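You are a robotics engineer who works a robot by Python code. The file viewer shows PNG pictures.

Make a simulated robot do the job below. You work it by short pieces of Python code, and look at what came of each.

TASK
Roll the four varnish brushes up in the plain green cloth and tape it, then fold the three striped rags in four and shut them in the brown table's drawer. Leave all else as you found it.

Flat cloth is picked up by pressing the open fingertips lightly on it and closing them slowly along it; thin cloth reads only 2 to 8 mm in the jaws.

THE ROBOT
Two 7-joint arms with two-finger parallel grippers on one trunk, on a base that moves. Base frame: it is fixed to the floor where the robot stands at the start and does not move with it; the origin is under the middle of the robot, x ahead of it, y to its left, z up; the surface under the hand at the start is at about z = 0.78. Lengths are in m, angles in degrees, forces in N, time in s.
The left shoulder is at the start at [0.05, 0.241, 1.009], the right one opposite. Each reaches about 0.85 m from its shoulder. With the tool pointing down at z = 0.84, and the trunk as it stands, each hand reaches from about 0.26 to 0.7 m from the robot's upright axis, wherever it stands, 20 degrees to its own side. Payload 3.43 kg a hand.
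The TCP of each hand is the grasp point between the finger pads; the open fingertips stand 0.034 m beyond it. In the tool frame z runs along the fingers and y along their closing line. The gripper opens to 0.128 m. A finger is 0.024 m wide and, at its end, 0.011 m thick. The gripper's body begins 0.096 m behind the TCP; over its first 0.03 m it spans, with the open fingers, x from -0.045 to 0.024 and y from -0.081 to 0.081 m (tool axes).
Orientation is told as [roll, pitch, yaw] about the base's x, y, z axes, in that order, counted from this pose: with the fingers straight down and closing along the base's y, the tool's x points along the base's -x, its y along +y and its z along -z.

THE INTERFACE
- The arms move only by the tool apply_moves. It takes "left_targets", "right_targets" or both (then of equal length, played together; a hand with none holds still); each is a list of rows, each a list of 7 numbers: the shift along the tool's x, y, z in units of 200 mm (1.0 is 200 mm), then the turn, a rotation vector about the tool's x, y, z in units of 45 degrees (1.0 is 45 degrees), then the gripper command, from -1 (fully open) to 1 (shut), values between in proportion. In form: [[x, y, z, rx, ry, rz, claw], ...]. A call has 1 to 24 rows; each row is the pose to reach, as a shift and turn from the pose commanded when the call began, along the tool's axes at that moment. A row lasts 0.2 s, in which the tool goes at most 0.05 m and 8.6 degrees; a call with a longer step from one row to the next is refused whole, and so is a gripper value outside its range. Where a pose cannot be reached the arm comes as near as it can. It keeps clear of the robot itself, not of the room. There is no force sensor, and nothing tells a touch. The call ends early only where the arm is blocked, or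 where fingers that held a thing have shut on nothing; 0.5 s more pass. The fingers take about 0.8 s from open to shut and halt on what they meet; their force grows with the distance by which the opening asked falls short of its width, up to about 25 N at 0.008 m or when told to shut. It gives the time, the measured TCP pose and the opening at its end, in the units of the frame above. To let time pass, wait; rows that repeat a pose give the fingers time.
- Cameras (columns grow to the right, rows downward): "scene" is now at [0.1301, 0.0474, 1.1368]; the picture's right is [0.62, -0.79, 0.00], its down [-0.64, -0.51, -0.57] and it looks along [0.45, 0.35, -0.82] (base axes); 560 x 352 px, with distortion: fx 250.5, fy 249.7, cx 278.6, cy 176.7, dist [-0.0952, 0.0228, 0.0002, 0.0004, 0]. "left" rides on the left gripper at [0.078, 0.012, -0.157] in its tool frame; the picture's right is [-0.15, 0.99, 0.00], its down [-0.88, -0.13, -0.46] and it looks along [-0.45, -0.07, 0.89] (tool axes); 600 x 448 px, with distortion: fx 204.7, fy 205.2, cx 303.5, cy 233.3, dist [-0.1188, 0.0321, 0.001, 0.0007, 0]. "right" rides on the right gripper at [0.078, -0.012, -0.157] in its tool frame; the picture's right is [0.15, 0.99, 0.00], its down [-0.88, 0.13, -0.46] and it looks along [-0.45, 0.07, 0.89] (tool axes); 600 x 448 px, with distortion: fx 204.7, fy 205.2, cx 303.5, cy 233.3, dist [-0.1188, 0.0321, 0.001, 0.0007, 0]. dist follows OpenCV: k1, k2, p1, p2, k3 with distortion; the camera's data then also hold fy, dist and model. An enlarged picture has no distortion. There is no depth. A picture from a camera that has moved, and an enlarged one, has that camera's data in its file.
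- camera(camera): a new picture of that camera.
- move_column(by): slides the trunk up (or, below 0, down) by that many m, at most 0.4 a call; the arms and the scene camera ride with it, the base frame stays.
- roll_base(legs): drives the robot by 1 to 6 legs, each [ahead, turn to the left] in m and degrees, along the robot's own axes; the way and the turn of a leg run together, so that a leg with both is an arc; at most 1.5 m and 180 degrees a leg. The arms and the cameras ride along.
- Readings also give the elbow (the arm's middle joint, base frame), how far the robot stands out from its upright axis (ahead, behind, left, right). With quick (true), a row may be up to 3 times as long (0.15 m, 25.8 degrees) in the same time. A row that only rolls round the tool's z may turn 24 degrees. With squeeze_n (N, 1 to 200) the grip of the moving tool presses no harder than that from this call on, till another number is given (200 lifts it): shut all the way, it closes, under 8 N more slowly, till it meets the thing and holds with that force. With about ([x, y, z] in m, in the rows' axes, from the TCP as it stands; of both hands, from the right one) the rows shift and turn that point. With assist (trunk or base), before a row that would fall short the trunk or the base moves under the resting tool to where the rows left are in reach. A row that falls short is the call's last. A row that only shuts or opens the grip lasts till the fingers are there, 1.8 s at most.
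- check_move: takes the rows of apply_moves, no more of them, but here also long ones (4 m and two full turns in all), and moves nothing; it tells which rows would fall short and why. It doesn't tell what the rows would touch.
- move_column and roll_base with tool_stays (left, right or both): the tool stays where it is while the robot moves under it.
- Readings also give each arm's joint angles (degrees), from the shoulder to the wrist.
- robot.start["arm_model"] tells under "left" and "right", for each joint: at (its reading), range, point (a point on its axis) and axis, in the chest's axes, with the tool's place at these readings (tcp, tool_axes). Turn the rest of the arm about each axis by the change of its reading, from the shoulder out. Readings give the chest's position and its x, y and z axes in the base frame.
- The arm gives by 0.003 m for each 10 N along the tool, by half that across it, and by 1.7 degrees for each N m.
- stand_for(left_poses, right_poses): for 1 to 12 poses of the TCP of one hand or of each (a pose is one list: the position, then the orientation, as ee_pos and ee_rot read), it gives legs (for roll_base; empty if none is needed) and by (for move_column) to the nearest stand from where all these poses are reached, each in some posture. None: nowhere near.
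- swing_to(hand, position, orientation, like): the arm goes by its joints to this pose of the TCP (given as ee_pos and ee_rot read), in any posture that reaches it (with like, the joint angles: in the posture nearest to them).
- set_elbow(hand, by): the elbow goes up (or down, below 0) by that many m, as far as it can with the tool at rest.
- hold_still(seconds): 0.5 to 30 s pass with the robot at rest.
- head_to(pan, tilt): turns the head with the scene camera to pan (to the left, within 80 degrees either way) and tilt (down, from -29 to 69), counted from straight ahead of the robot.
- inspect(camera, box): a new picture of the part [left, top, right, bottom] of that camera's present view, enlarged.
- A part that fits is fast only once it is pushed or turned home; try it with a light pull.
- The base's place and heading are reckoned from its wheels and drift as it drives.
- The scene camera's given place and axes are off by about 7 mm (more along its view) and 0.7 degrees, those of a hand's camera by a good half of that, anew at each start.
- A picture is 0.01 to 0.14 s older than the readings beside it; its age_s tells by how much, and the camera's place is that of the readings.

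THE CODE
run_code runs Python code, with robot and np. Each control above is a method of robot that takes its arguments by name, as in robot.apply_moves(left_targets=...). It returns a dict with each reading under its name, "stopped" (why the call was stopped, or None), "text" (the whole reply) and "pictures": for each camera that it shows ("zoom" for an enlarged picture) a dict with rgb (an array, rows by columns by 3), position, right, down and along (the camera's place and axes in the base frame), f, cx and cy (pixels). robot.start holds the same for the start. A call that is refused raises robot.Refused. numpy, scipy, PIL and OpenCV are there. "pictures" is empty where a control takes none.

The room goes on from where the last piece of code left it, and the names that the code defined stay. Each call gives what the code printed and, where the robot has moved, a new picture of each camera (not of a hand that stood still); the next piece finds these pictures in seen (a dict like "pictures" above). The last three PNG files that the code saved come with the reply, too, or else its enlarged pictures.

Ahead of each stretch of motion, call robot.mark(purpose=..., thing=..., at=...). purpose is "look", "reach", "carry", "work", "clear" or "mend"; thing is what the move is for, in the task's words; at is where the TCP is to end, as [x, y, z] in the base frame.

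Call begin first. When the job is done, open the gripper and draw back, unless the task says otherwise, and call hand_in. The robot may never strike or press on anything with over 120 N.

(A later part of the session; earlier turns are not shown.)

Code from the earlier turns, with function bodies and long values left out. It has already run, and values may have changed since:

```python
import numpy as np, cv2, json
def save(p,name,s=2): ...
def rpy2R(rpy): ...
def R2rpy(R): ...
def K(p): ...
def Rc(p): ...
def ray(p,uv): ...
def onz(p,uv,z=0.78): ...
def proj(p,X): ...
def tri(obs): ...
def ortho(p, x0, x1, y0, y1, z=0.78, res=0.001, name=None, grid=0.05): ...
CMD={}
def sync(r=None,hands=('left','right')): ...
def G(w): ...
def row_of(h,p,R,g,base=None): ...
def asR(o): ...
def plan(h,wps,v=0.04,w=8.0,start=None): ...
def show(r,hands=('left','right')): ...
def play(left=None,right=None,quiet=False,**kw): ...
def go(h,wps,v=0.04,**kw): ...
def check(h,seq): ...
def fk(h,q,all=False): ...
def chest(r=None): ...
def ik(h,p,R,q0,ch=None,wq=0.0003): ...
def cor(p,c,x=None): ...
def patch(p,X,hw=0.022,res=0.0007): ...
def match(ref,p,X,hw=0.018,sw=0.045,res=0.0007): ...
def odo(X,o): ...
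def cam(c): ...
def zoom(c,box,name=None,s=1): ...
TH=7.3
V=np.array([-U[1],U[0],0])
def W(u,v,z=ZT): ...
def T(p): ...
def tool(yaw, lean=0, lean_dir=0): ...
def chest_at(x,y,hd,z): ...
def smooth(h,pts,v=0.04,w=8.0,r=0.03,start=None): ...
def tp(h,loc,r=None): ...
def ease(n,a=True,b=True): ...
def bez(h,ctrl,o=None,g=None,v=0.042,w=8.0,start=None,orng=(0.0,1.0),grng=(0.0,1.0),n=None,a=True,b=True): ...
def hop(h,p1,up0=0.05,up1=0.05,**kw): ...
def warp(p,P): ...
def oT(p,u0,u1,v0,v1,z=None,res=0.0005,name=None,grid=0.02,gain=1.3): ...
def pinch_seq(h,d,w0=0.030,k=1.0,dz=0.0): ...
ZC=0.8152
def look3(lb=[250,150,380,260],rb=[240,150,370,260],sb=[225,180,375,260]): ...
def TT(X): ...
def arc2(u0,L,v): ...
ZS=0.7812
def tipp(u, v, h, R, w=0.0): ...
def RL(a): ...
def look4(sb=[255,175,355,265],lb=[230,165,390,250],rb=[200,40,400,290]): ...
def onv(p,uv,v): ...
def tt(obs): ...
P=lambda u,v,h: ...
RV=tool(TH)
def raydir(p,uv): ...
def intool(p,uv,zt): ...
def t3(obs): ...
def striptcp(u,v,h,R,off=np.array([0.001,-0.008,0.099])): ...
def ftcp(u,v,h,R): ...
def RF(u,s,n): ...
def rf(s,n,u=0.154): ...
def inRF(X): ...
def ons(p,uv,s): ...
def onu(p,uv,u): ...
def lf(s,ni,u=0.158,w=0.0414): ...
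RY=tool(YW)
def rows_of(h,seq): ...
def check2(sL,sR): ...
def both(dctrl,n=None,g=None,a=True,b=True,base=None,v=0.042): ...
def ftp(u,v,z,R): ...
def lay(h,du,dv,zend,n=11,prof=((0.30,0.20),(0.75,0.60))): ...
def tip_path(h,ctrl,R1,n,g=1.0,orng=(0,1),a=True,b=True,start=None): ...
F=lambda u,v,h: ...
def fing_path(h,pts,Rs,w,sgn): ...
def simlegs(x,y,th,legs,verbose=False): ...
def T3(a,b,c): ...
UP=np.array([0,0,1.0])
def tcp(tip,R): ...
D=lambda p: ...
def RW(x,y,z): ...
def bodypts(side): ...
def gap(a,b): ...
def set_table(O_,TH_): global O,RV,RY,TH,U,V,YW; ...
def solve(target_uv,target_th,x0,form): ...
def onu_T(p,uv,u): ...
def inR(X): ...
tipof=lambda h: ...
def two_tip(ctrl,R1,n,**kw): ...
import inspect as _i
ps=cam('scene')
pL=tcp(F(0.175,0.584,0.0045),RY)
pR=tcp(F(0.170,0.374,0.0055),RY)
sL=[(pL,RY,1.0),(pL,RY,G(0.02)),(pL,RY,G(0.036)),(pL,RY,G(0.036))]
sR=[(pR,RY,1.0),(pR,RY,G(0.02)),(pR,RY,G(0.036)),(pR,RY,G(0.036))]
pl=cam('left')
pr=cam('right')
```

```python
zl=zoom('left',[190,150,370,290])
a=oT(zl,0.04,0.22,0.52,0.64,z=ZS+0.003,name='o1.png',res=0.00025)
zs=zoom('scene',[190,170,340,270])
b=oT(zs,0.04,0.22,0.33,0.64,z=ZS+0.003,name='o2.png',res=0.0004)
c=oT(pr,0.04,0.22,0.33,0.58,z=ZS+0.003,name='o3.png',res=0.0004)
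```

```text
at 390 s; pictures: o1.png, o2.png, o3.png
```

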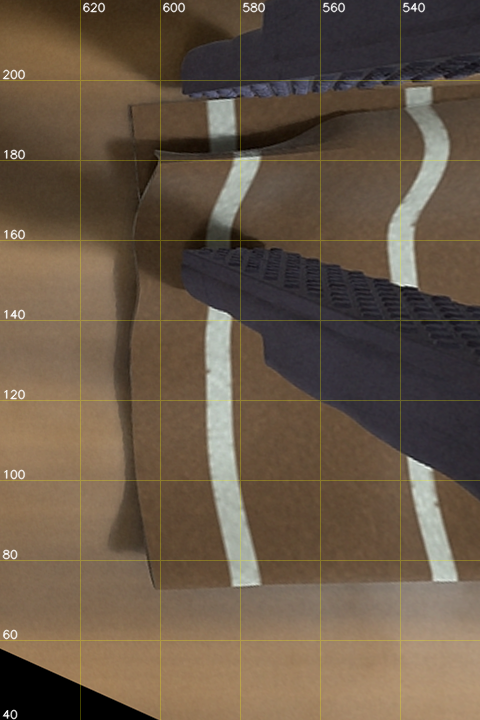

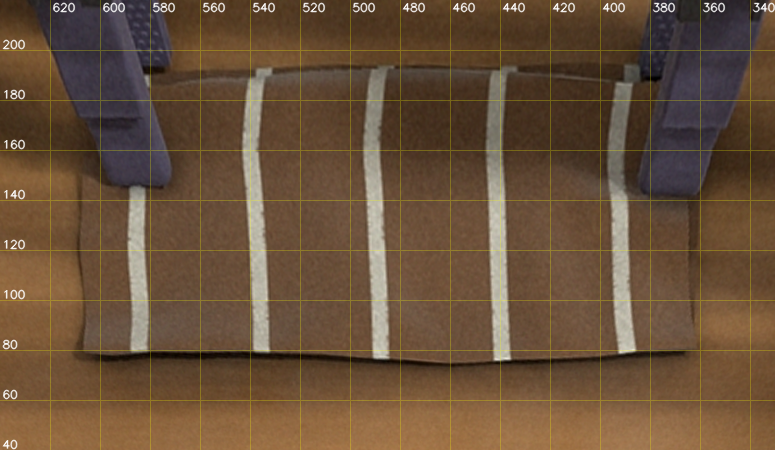

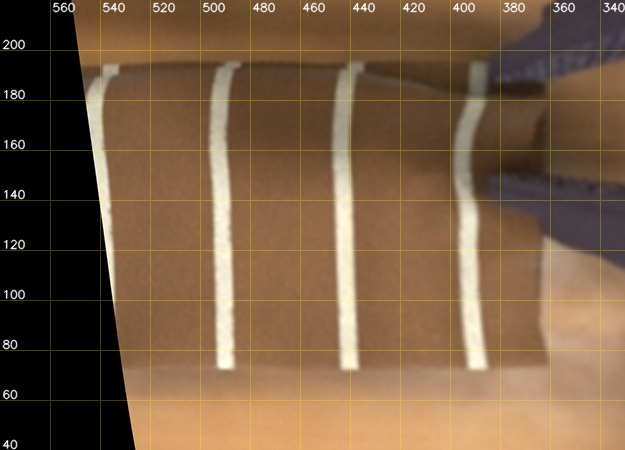

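```python
RS3=tool(TH,1.5,TH+90); w0=0.033
qL=ftp(0.134,0.362-0.003+w0/2,0.8128,RS3)
hov=qL+0.018*UP
sL=bez('left',[CMD['left'][0]+np.array([0,0,0.06]),qL+np.array([0,0,0.075])+0.03*V,qL+np.array([0,0,0.05]),hov],o=RS3,g=G(w0),orng=(0.12,0.88),grng=(0.2,0.6))
pk=W(0.02,0.10,ZC+0.13)
sR=bez('right',[CMD['right'][0]+np.array([0,0,0.10]),pk],g=G(0.036),n=11)
sR=sR+[sR[-1]]*(len(sL)-len(sR))
print(len(sL),[int(1e3*gap(a,b)) for a,b in zip(sL,sR)])
check2(sL,sR)
RE2=tool(TH,45,TH-90)
st=[qL+V*0.0135,RS3,1.0]
s2=tip_path('left',[F(0.134,0.395,0.05),F(0.134,0.43,0.10)],RV,6,start=st)
s3=tip_path('left',[F(0.134,0.50,0.10),F(0.134,0.568,0.075),F(0.134,0.573,0.015)],RE2,12,start=list(s2[-1]))
c=check('left',sL[::3]+[sL[-1],(qL,RS3,1.0)]+s2+s3)
```

```text
19 [66, 76, 93, 110, 123, 137, 150, 165, 180, 193, 202, 189, 173, 160, 152, 149, 148, 151, 155]
every row is in reach
CHECK left left hand would fall short: row 5, 6, 7, 8, 9, 10, 11, 12, 13, 14, 15, 16, 17 (row 5: the arm would meet the other arm; short by 0.067 m and 31.0 degrees; another posture of the arm reaches the last pose; with assist the robot looks for a place from which the rows are in reach)
at 390 s; pictures: scene
```

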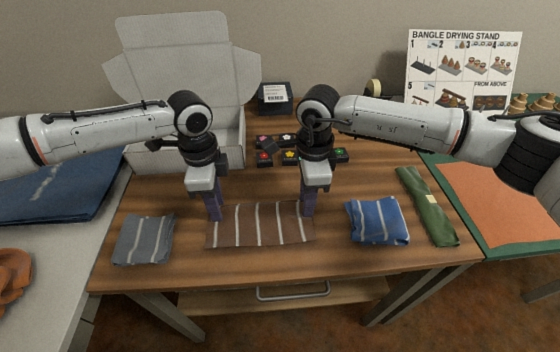

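```python
A_=sL[::3]+[sL[-1],(qL,RS3,1.0)]+s2[1::2]+s3[1::2]; B_=sR[::3]+[sR[-1]]*(len(A_)-len(sR[::3]))
print(len(A_)); check2(A_,B_)
```

```text
18
every row is in reach
at 390 s; pictures: scene
```

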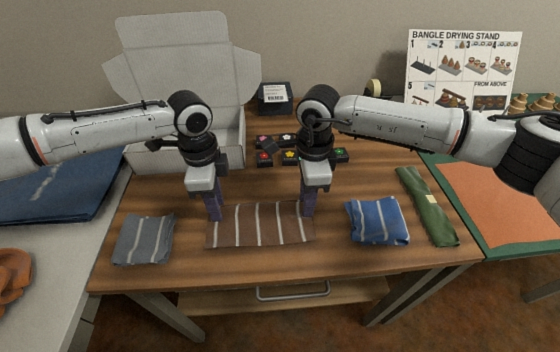

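```python
robot.mark(purpose='reach',thing='brown striped rag (second fold)',at=[float(x) for x in qL])
r=play(left=sL,right=sR)
zl=zoom('left',[230,130,410,270],'a.png',2)
oT(zl,0.05,0.22,0.32,0.46,z=ZS+0.001,name='b.png',res=0.00025)
zs=zoom('scene',[190,170,340,270],'c.png',2)
```

```text
t=394.4 stopped=None
 left pos [0.3607, 0.3358, 0.8302] rot [1.7, 0.2, 20.3] open 0.0334 joints [87.7, -10.6, -100.8, 59.9, 92.9, -81.6, 70.2] elbow [0.158, 0.542, 1.118]
 right pos [0.349, 0.0388, 0.9452] rot [0.0, 0.0, -69.7] open 0.0357 joints [89.3, 82.5, -79.6, 121.4, -85.0, 98.3, -50.5] elbow [0.183, -0.208, 1.136]
at 394 s; pictures: scene, right, left, a.png, b.png, c.png
```

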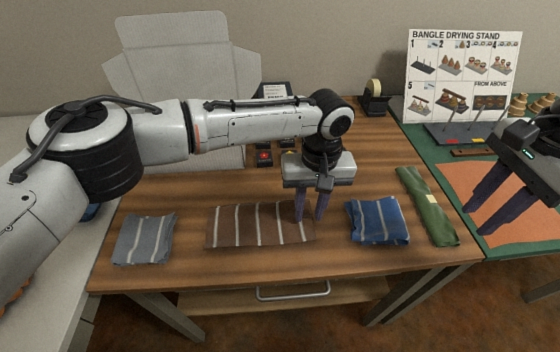

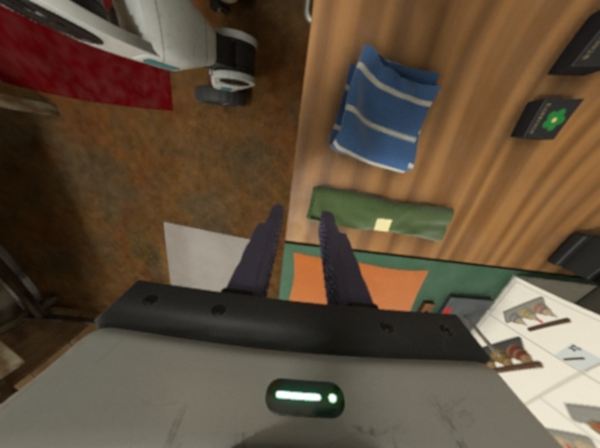

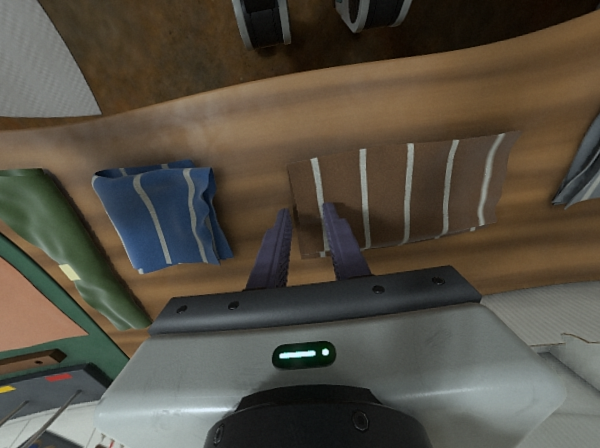

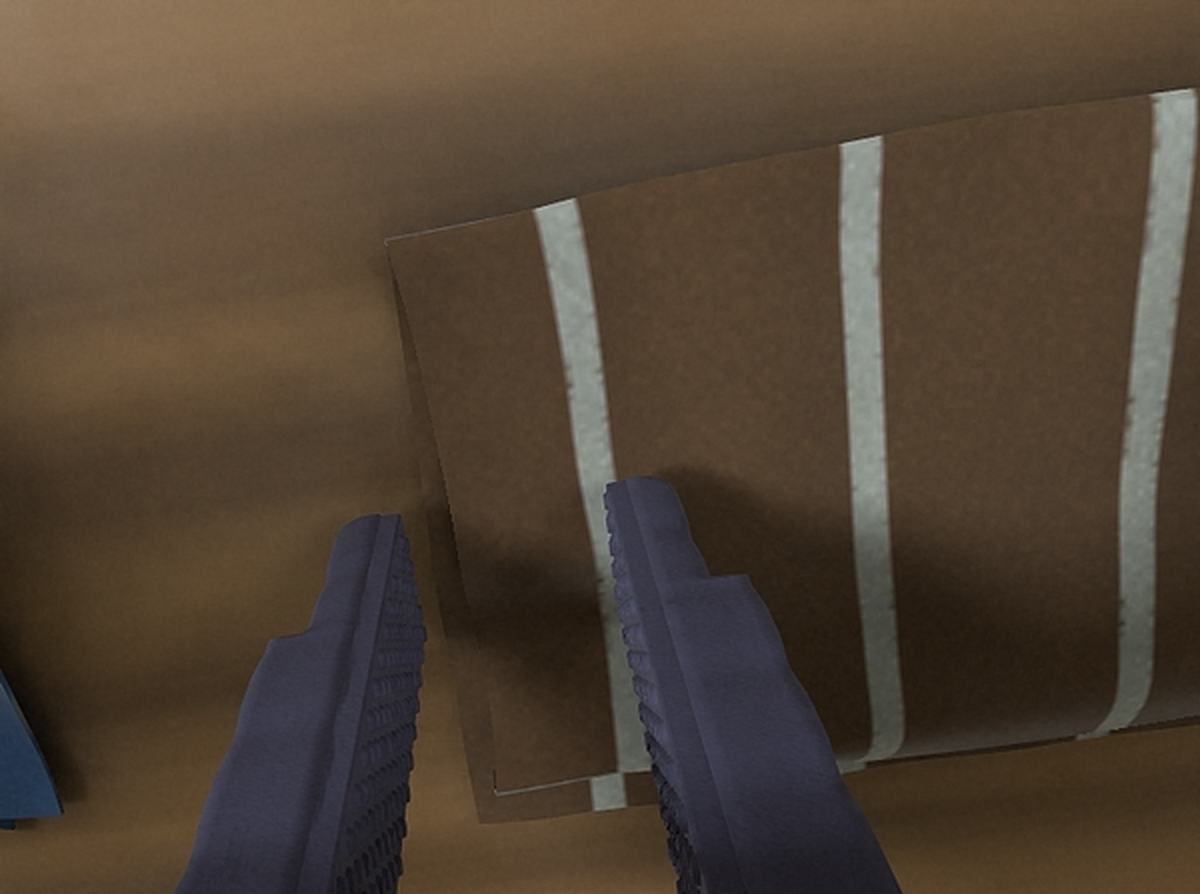

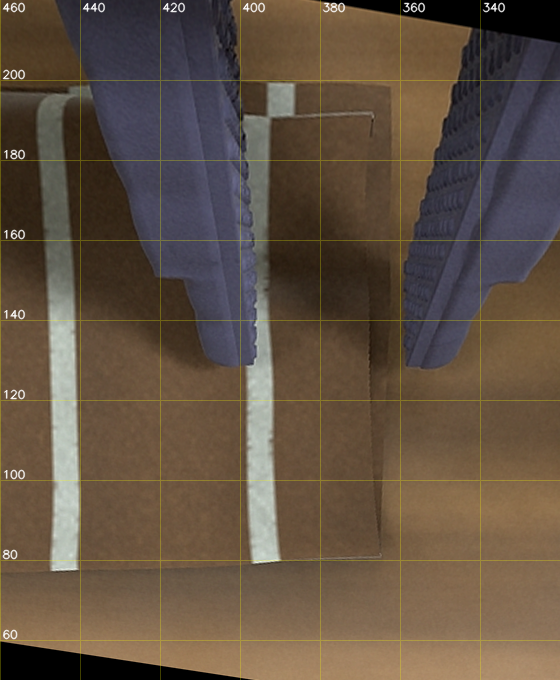

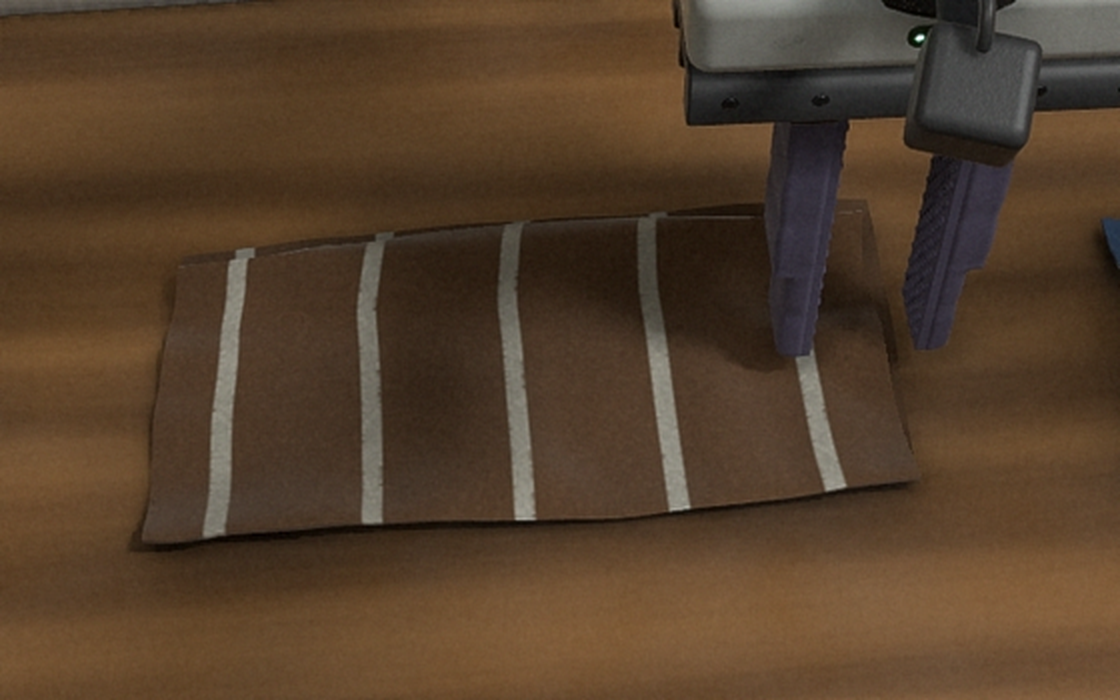

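```python
qL=ftp(0.137,0.360+w0/2,0.8128,RS3)
r=play(left=bez('left',[qL],g=G(w0),n=3),quiet=True)
robot.mark(purpose='work',thing='brown striped rag (second fold)',at=[float(x) for x in qL+V*w0/2])
r=play(left=pinch_seq('left',V,w0,k=0.9))
zl=zoom('left',[230,130,410,270],'a.png',2)
zs=zoom('scene',[190,170,340,270],'c.png',2)
```

```text
t=397.3 stopped=None
 left pos [0.3592, 0.3488, 0.8159] rot [1.3, 0.2, 20.2] open 0.0032 joints [86.2, -8.2, -101.2, 61.8, 91.4, -80.1, 69.8] elbow [0.156, 0.555, 1.109]
at 397 s; pictures: scene, left, a.png, c.png
```

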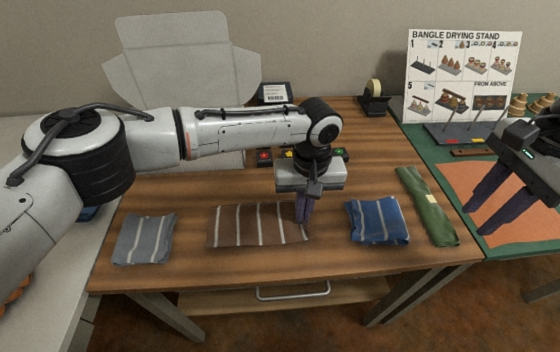

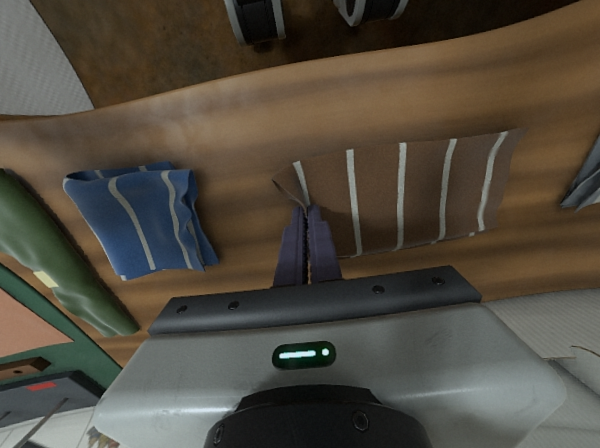

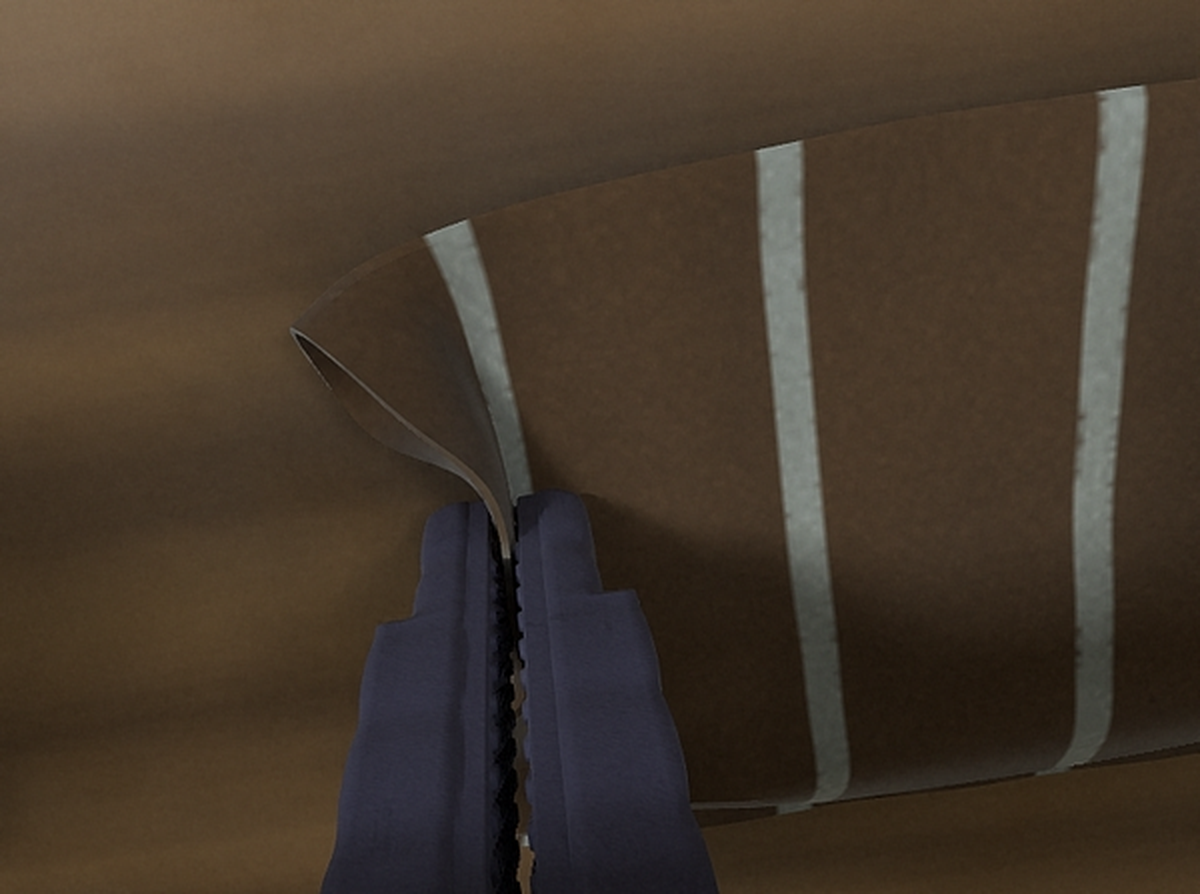

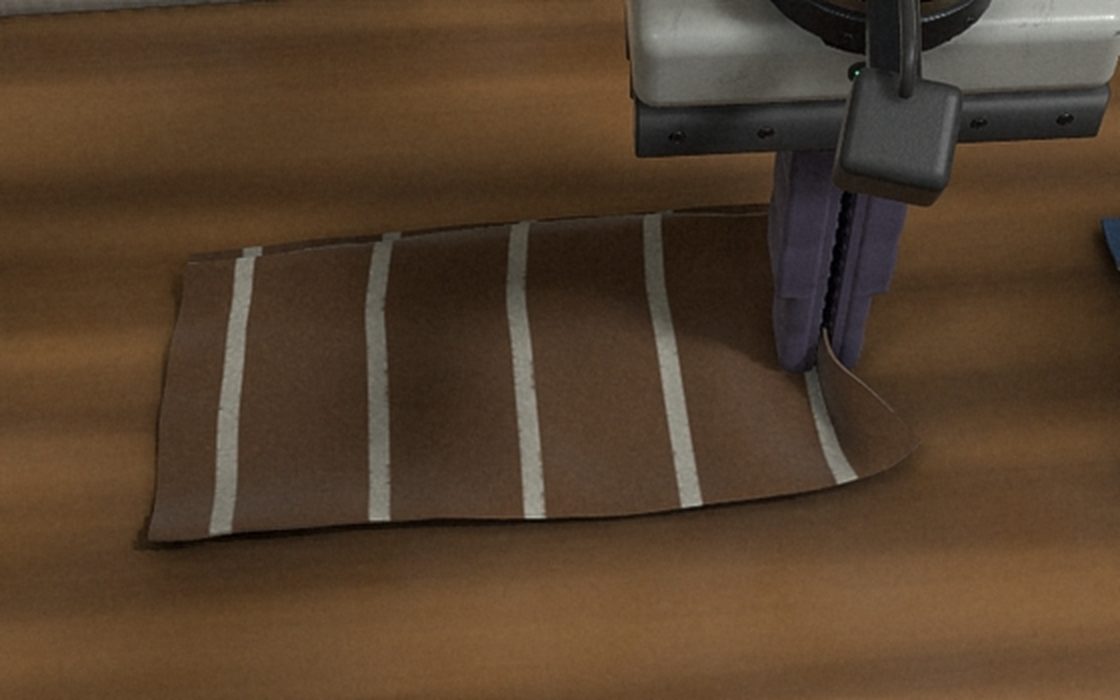

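```python
s2=tip_path('left',[F(0.137,0.395,0.05),F(0.137,0.41,0.085),F(0.137,0.445,0.10)],RV,6,b=False)
robot.mark(purpose='work',thing='brown striped rag (second fold)',at=[float(x) for x in tcp(F(0.137,0.573,0.015),RE2)])
r=play(left=s2)
zl=zoom('left',[200,100,500,320],'a.png',2)
oT(zl,0.04,0.23,0.42,0.66,z=ZS+0.002,name='b.png',res=0.0003)
zs=zoom('scene',[190,170,340,270],'c.png',2)
```

```text
t=399.0 stopped=None
 left pos [0.3389, 0.4029, 0.9155] rot [0.2, 0.0, 20.2] open 0.0030 joints [96.1, 5.1, -95.0, 77.4, 96.9, -87.2, 71.5] elbow [0.136, 0.624, 1.165]
at 399 s; pictures: scene, left, a.png, b.png, c.png
```

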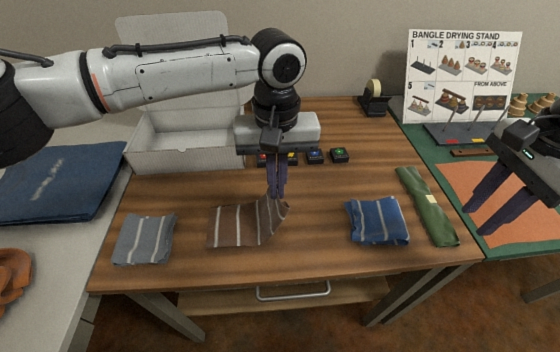

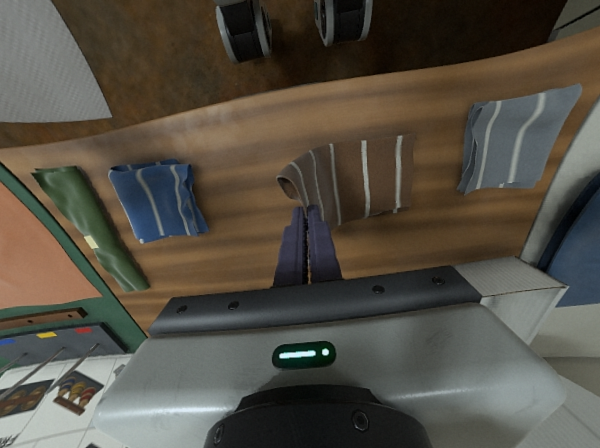

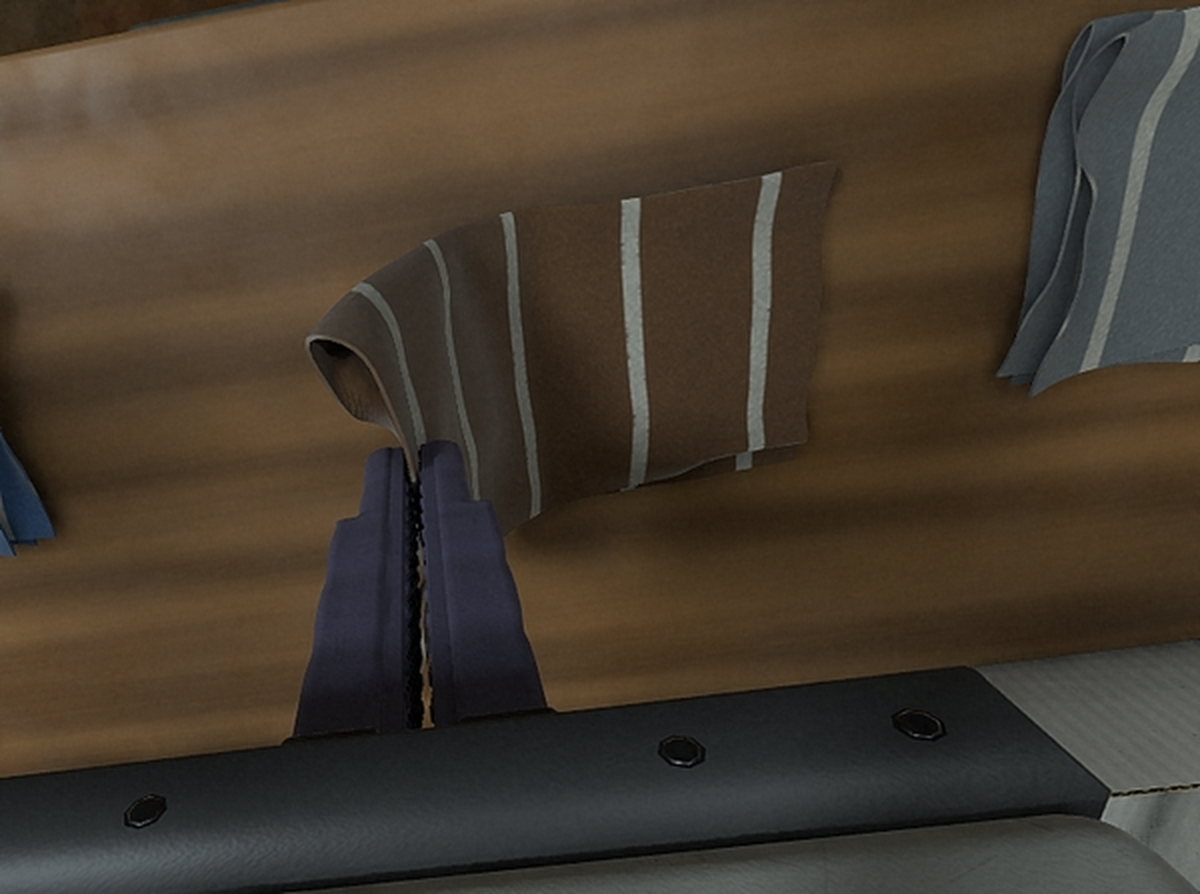

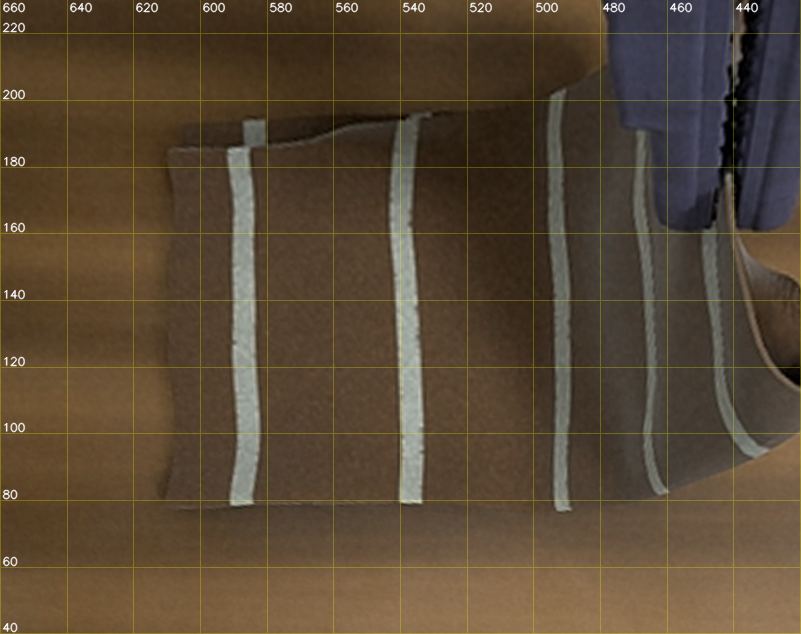

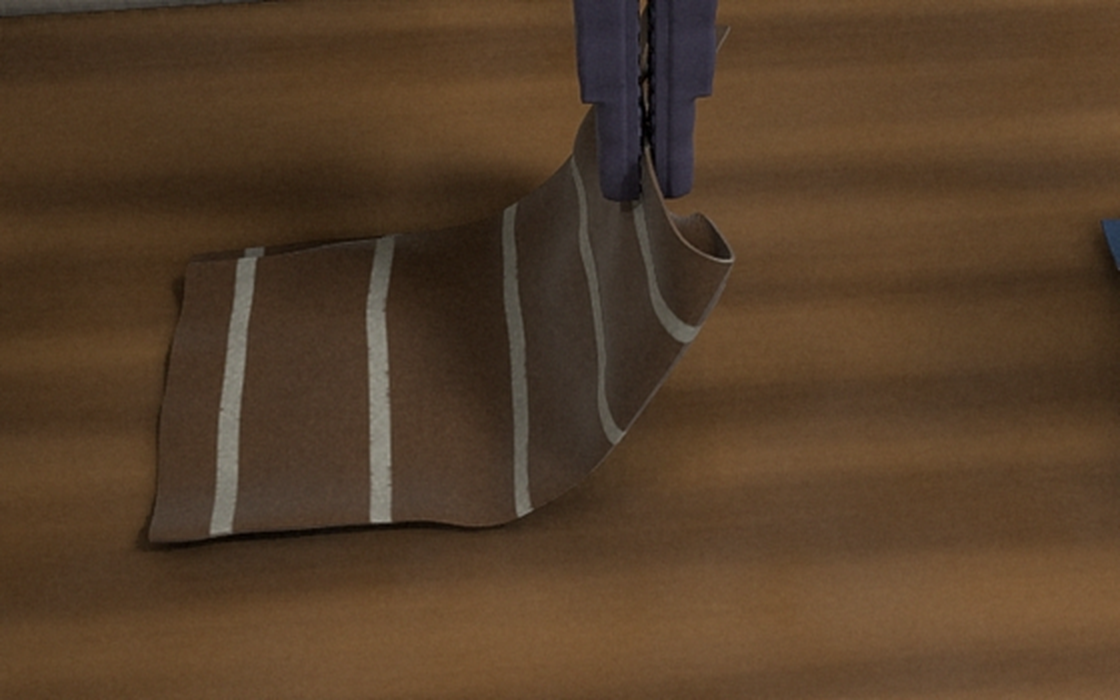

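```python
RE2=tool(TH,47,TH-90)
s3=tip_path('left',[F(0.137,0.505,0.10),F(0.136,0.572,0.075),F(0.136,0.577,0.015)],RE2,12)
r=play(left=s3)
zl=zoom('left',[200,100,400,290],'a.png',2)
oT(zl,0.04,0.23,0.44,0.66,z=ZS+0.003,name='b.png',res=0.0003)
zs=zoom('scene',[170,170,320,270],'c.png',2)
```

```text
t=401.9 stopped=None
 left pos [0.2837, 0.5501, 0.8191] rot [-47.1, 0.1, 20.5] open 0.0030 joints [64.2, 52.4, -81.8, 92.0, 118.2, -53.2, 20.6] elbow [-0.059, 0.792, 1.046]
at 402 s; pictures: scene, left, a.png, b.png, c.png
```

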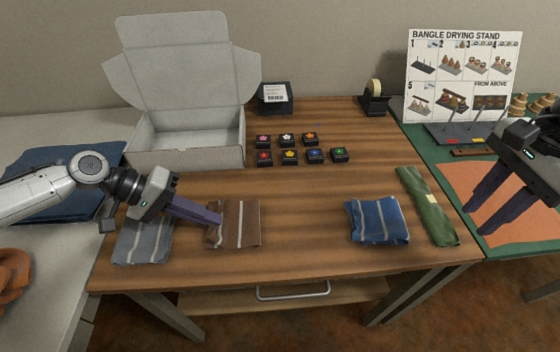

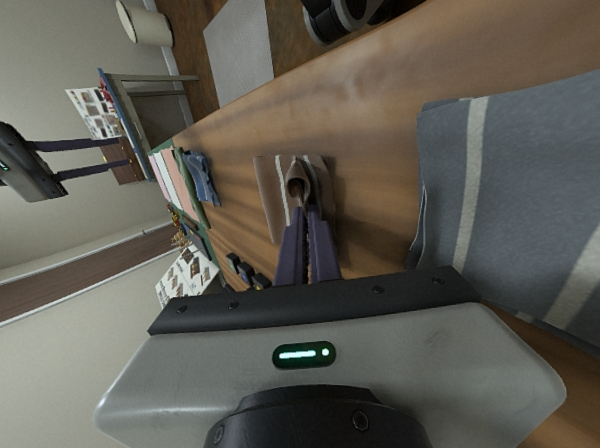

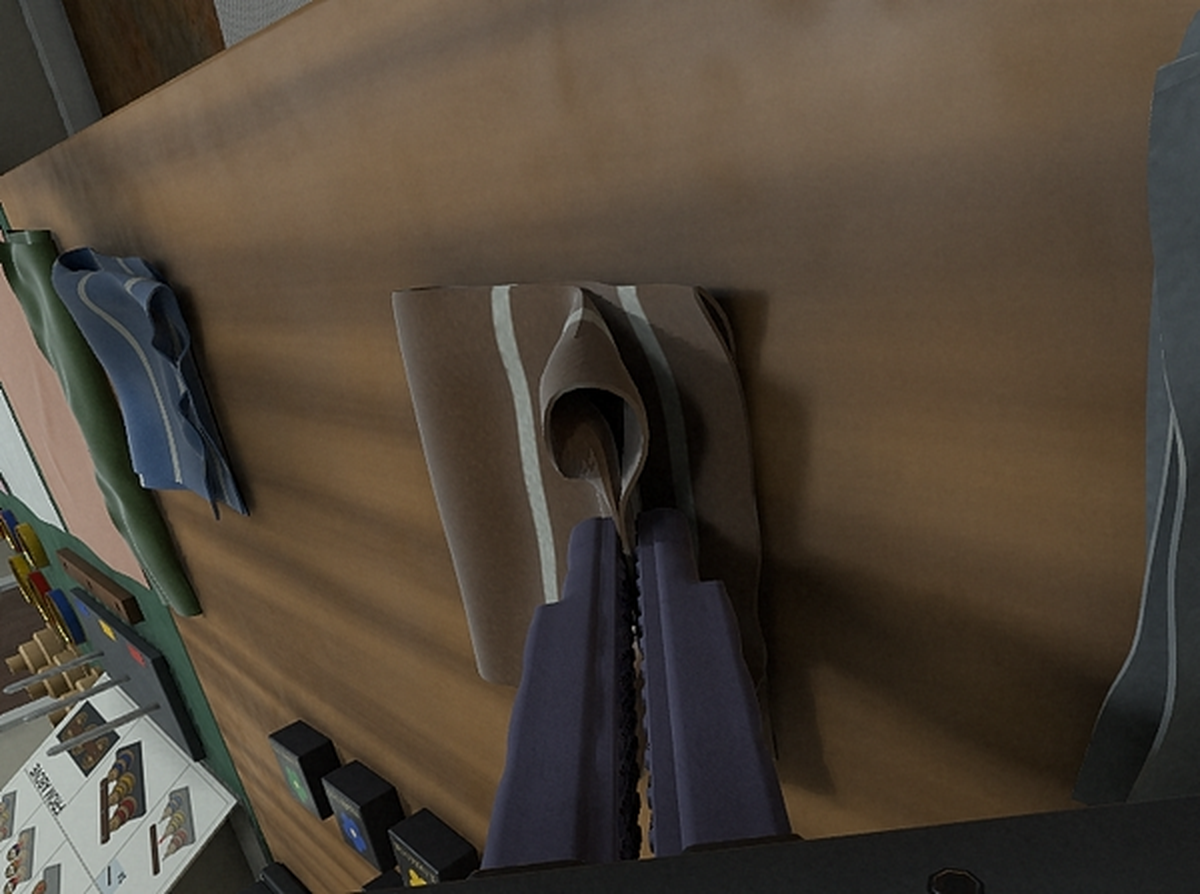

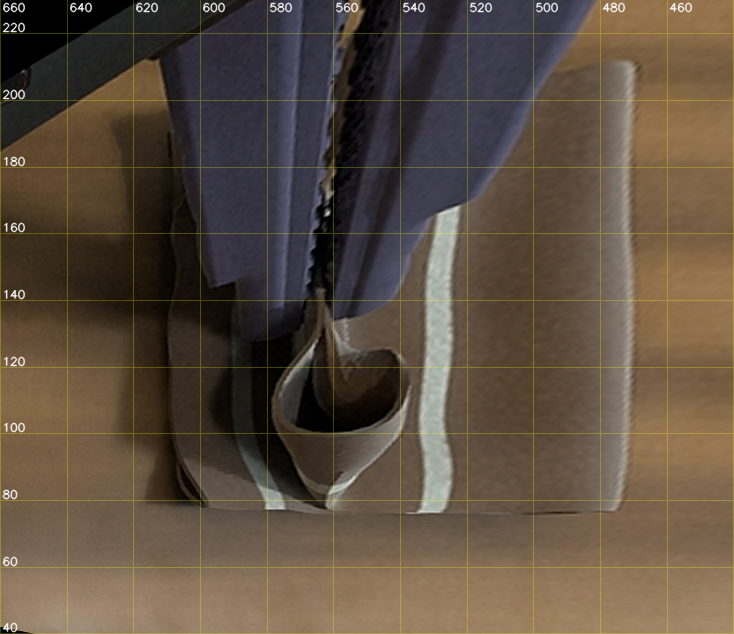

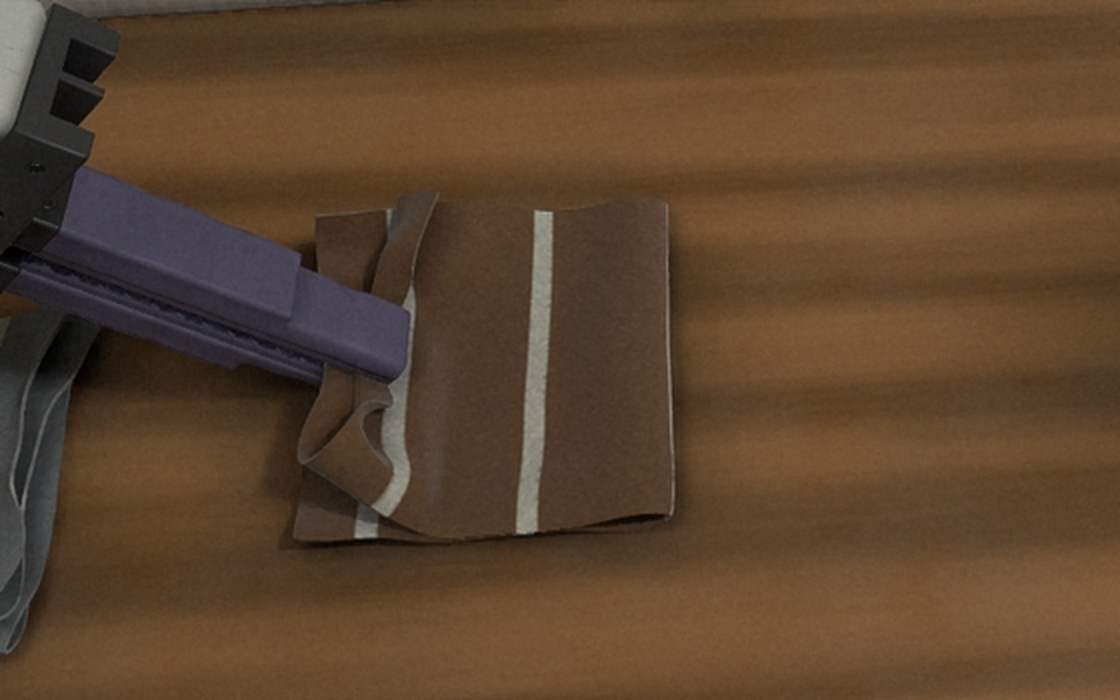

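```python
p_=CMD['left'][0]
seq=[(p_-RE2[:,1]*(w-0.004)/2,RE2,G(w)) for w in (0.018,0.032,0.044,0.044)]
r=play(left=seq)
zl=zoom('left',[200,100,400,290],'a.png',2)
zs=zoom('scene',[170,170,320,270],'c.png',2)
```

```text
t=402.9 stopped=None
 left pos [0.2883, 0.5361, 0.8344] rot [-46.8, 0.0, 20.5] open 0.0444 joints [66.1, 51.5, -81.9, 94.1, 116.6, -53.1, 24.9] elbow [-0.0519, 0.791, 1.051]
at 403 s; pictures: scene, left, a.png, c.png
```

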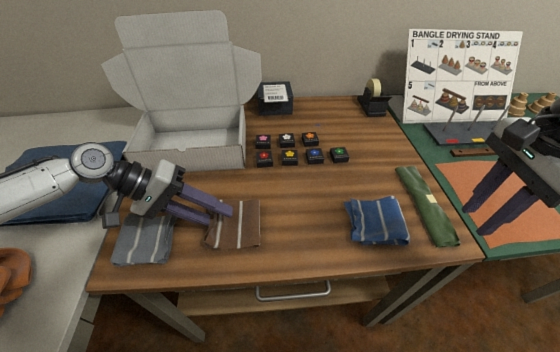

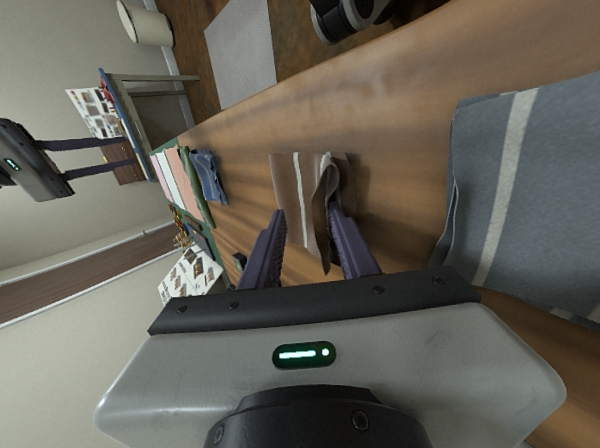

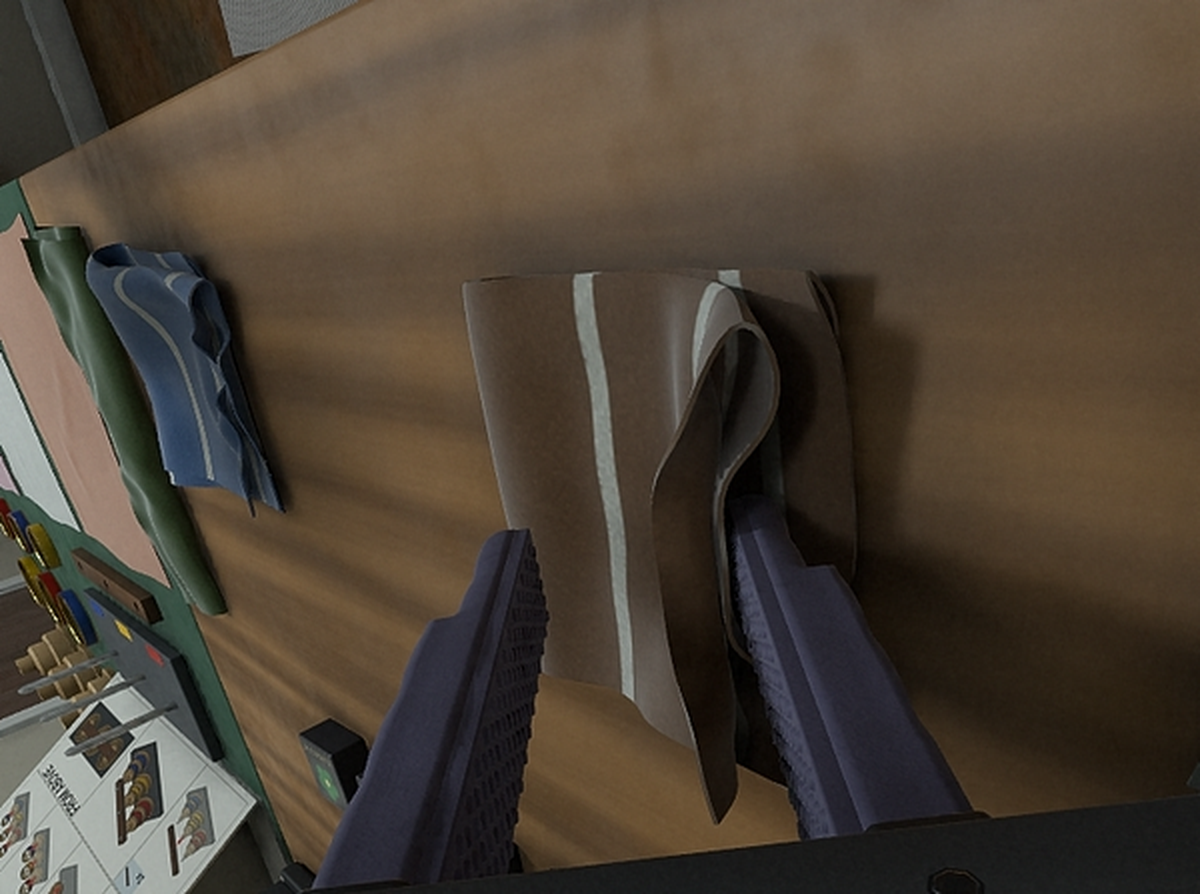

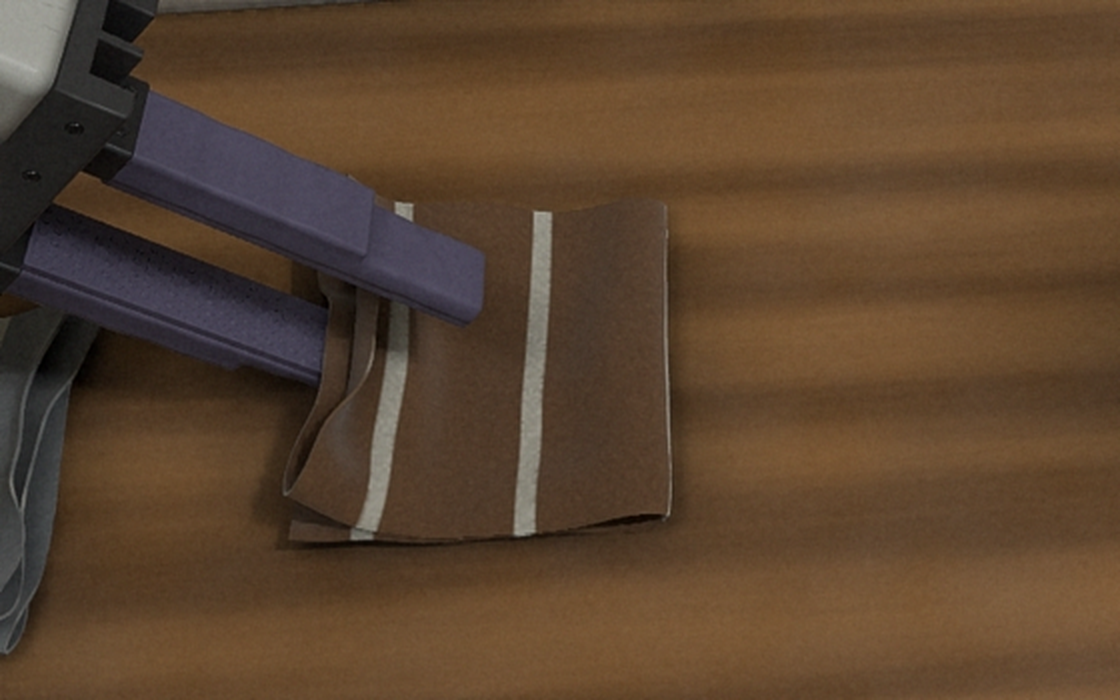

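```python
leans=[43,35,26,18,10,3,0,0,0,0,0]
pts=[(0.136,0.547,0.043),(0.134,0.547,0.040),(0.132,0.547,0.035),(0.130,0.549,0.029),(0.128,0.553,0.023),(0.126,0.560,0.018),(0.125,0.570,0.014),(0.124,0.581,0.012),(0.124,0.591,0.010),(0.124,0.599,0.008),(0.124,0.603,0.0075)]
seq=fing_path('left',[F(*p) for p in pts],[tool(TH,l,TH-90) for l in leans],0.044,-1)
robot.mark(purpose='work',thing='brown striped rag (second fold)',at=[float(x) for x in seq[-1][0]])
r=play(left=seq)
zl=zoom('left',[130,100,370,290],'a.png',2)
oT(zl,0.04,0.23,0.44,0.66,z=ZS+0.004,name='b.png',res=0.0003)
zs=zoom('scene',[170,170,320,270],'c.png',2)
```

```text
Traceback (most recent call last):
  File "code195", line 5, in <module>
    r=play(left=seq)
  File "code9", line 40, in play
    r=robot.apply_moves(**a,**kw); ST['last']=r
Refused: row 3 steps farther than a row can; nothing moved
at 403 s; pictures: scene
```

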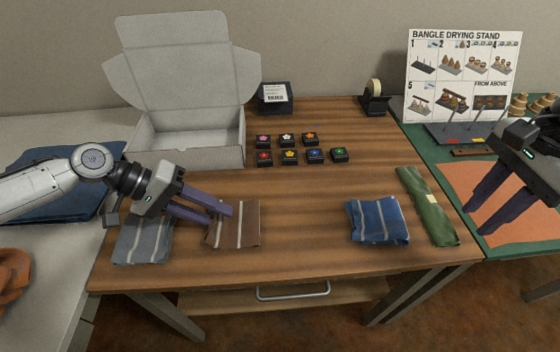

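```python
leans=[43,35,27,19,11,3,0,0,0,0,0]
seq=fing_path('left',[F(*p) for p in pts],[tool(TH,l,TH-90) for l in leans],0.044,-1)
r=play(left=seq)
zl=zoom('left',[130,100,370,290],'a.png',2)
oT(zl,0.04,0.23,0.44,0.66,z=ZS+0.004,name='b.png',res=0.0003)
zs=zoom('scene',[170,170,320,270],'c.png',2)
```

```text
t=405.6 stopped=None
 left pos [0.2645, 0.5674, 0.8221] rot [-0.2, 0.2, 20.5] open 0.0444 joints [88.4, 35.6, -101.7, 99.0, 87.0, -77.7, 63.7] elbow [0.038, 0.755, 1.123]
at 406 s; pictures: scene, left, a.png, b.png, c.png
```

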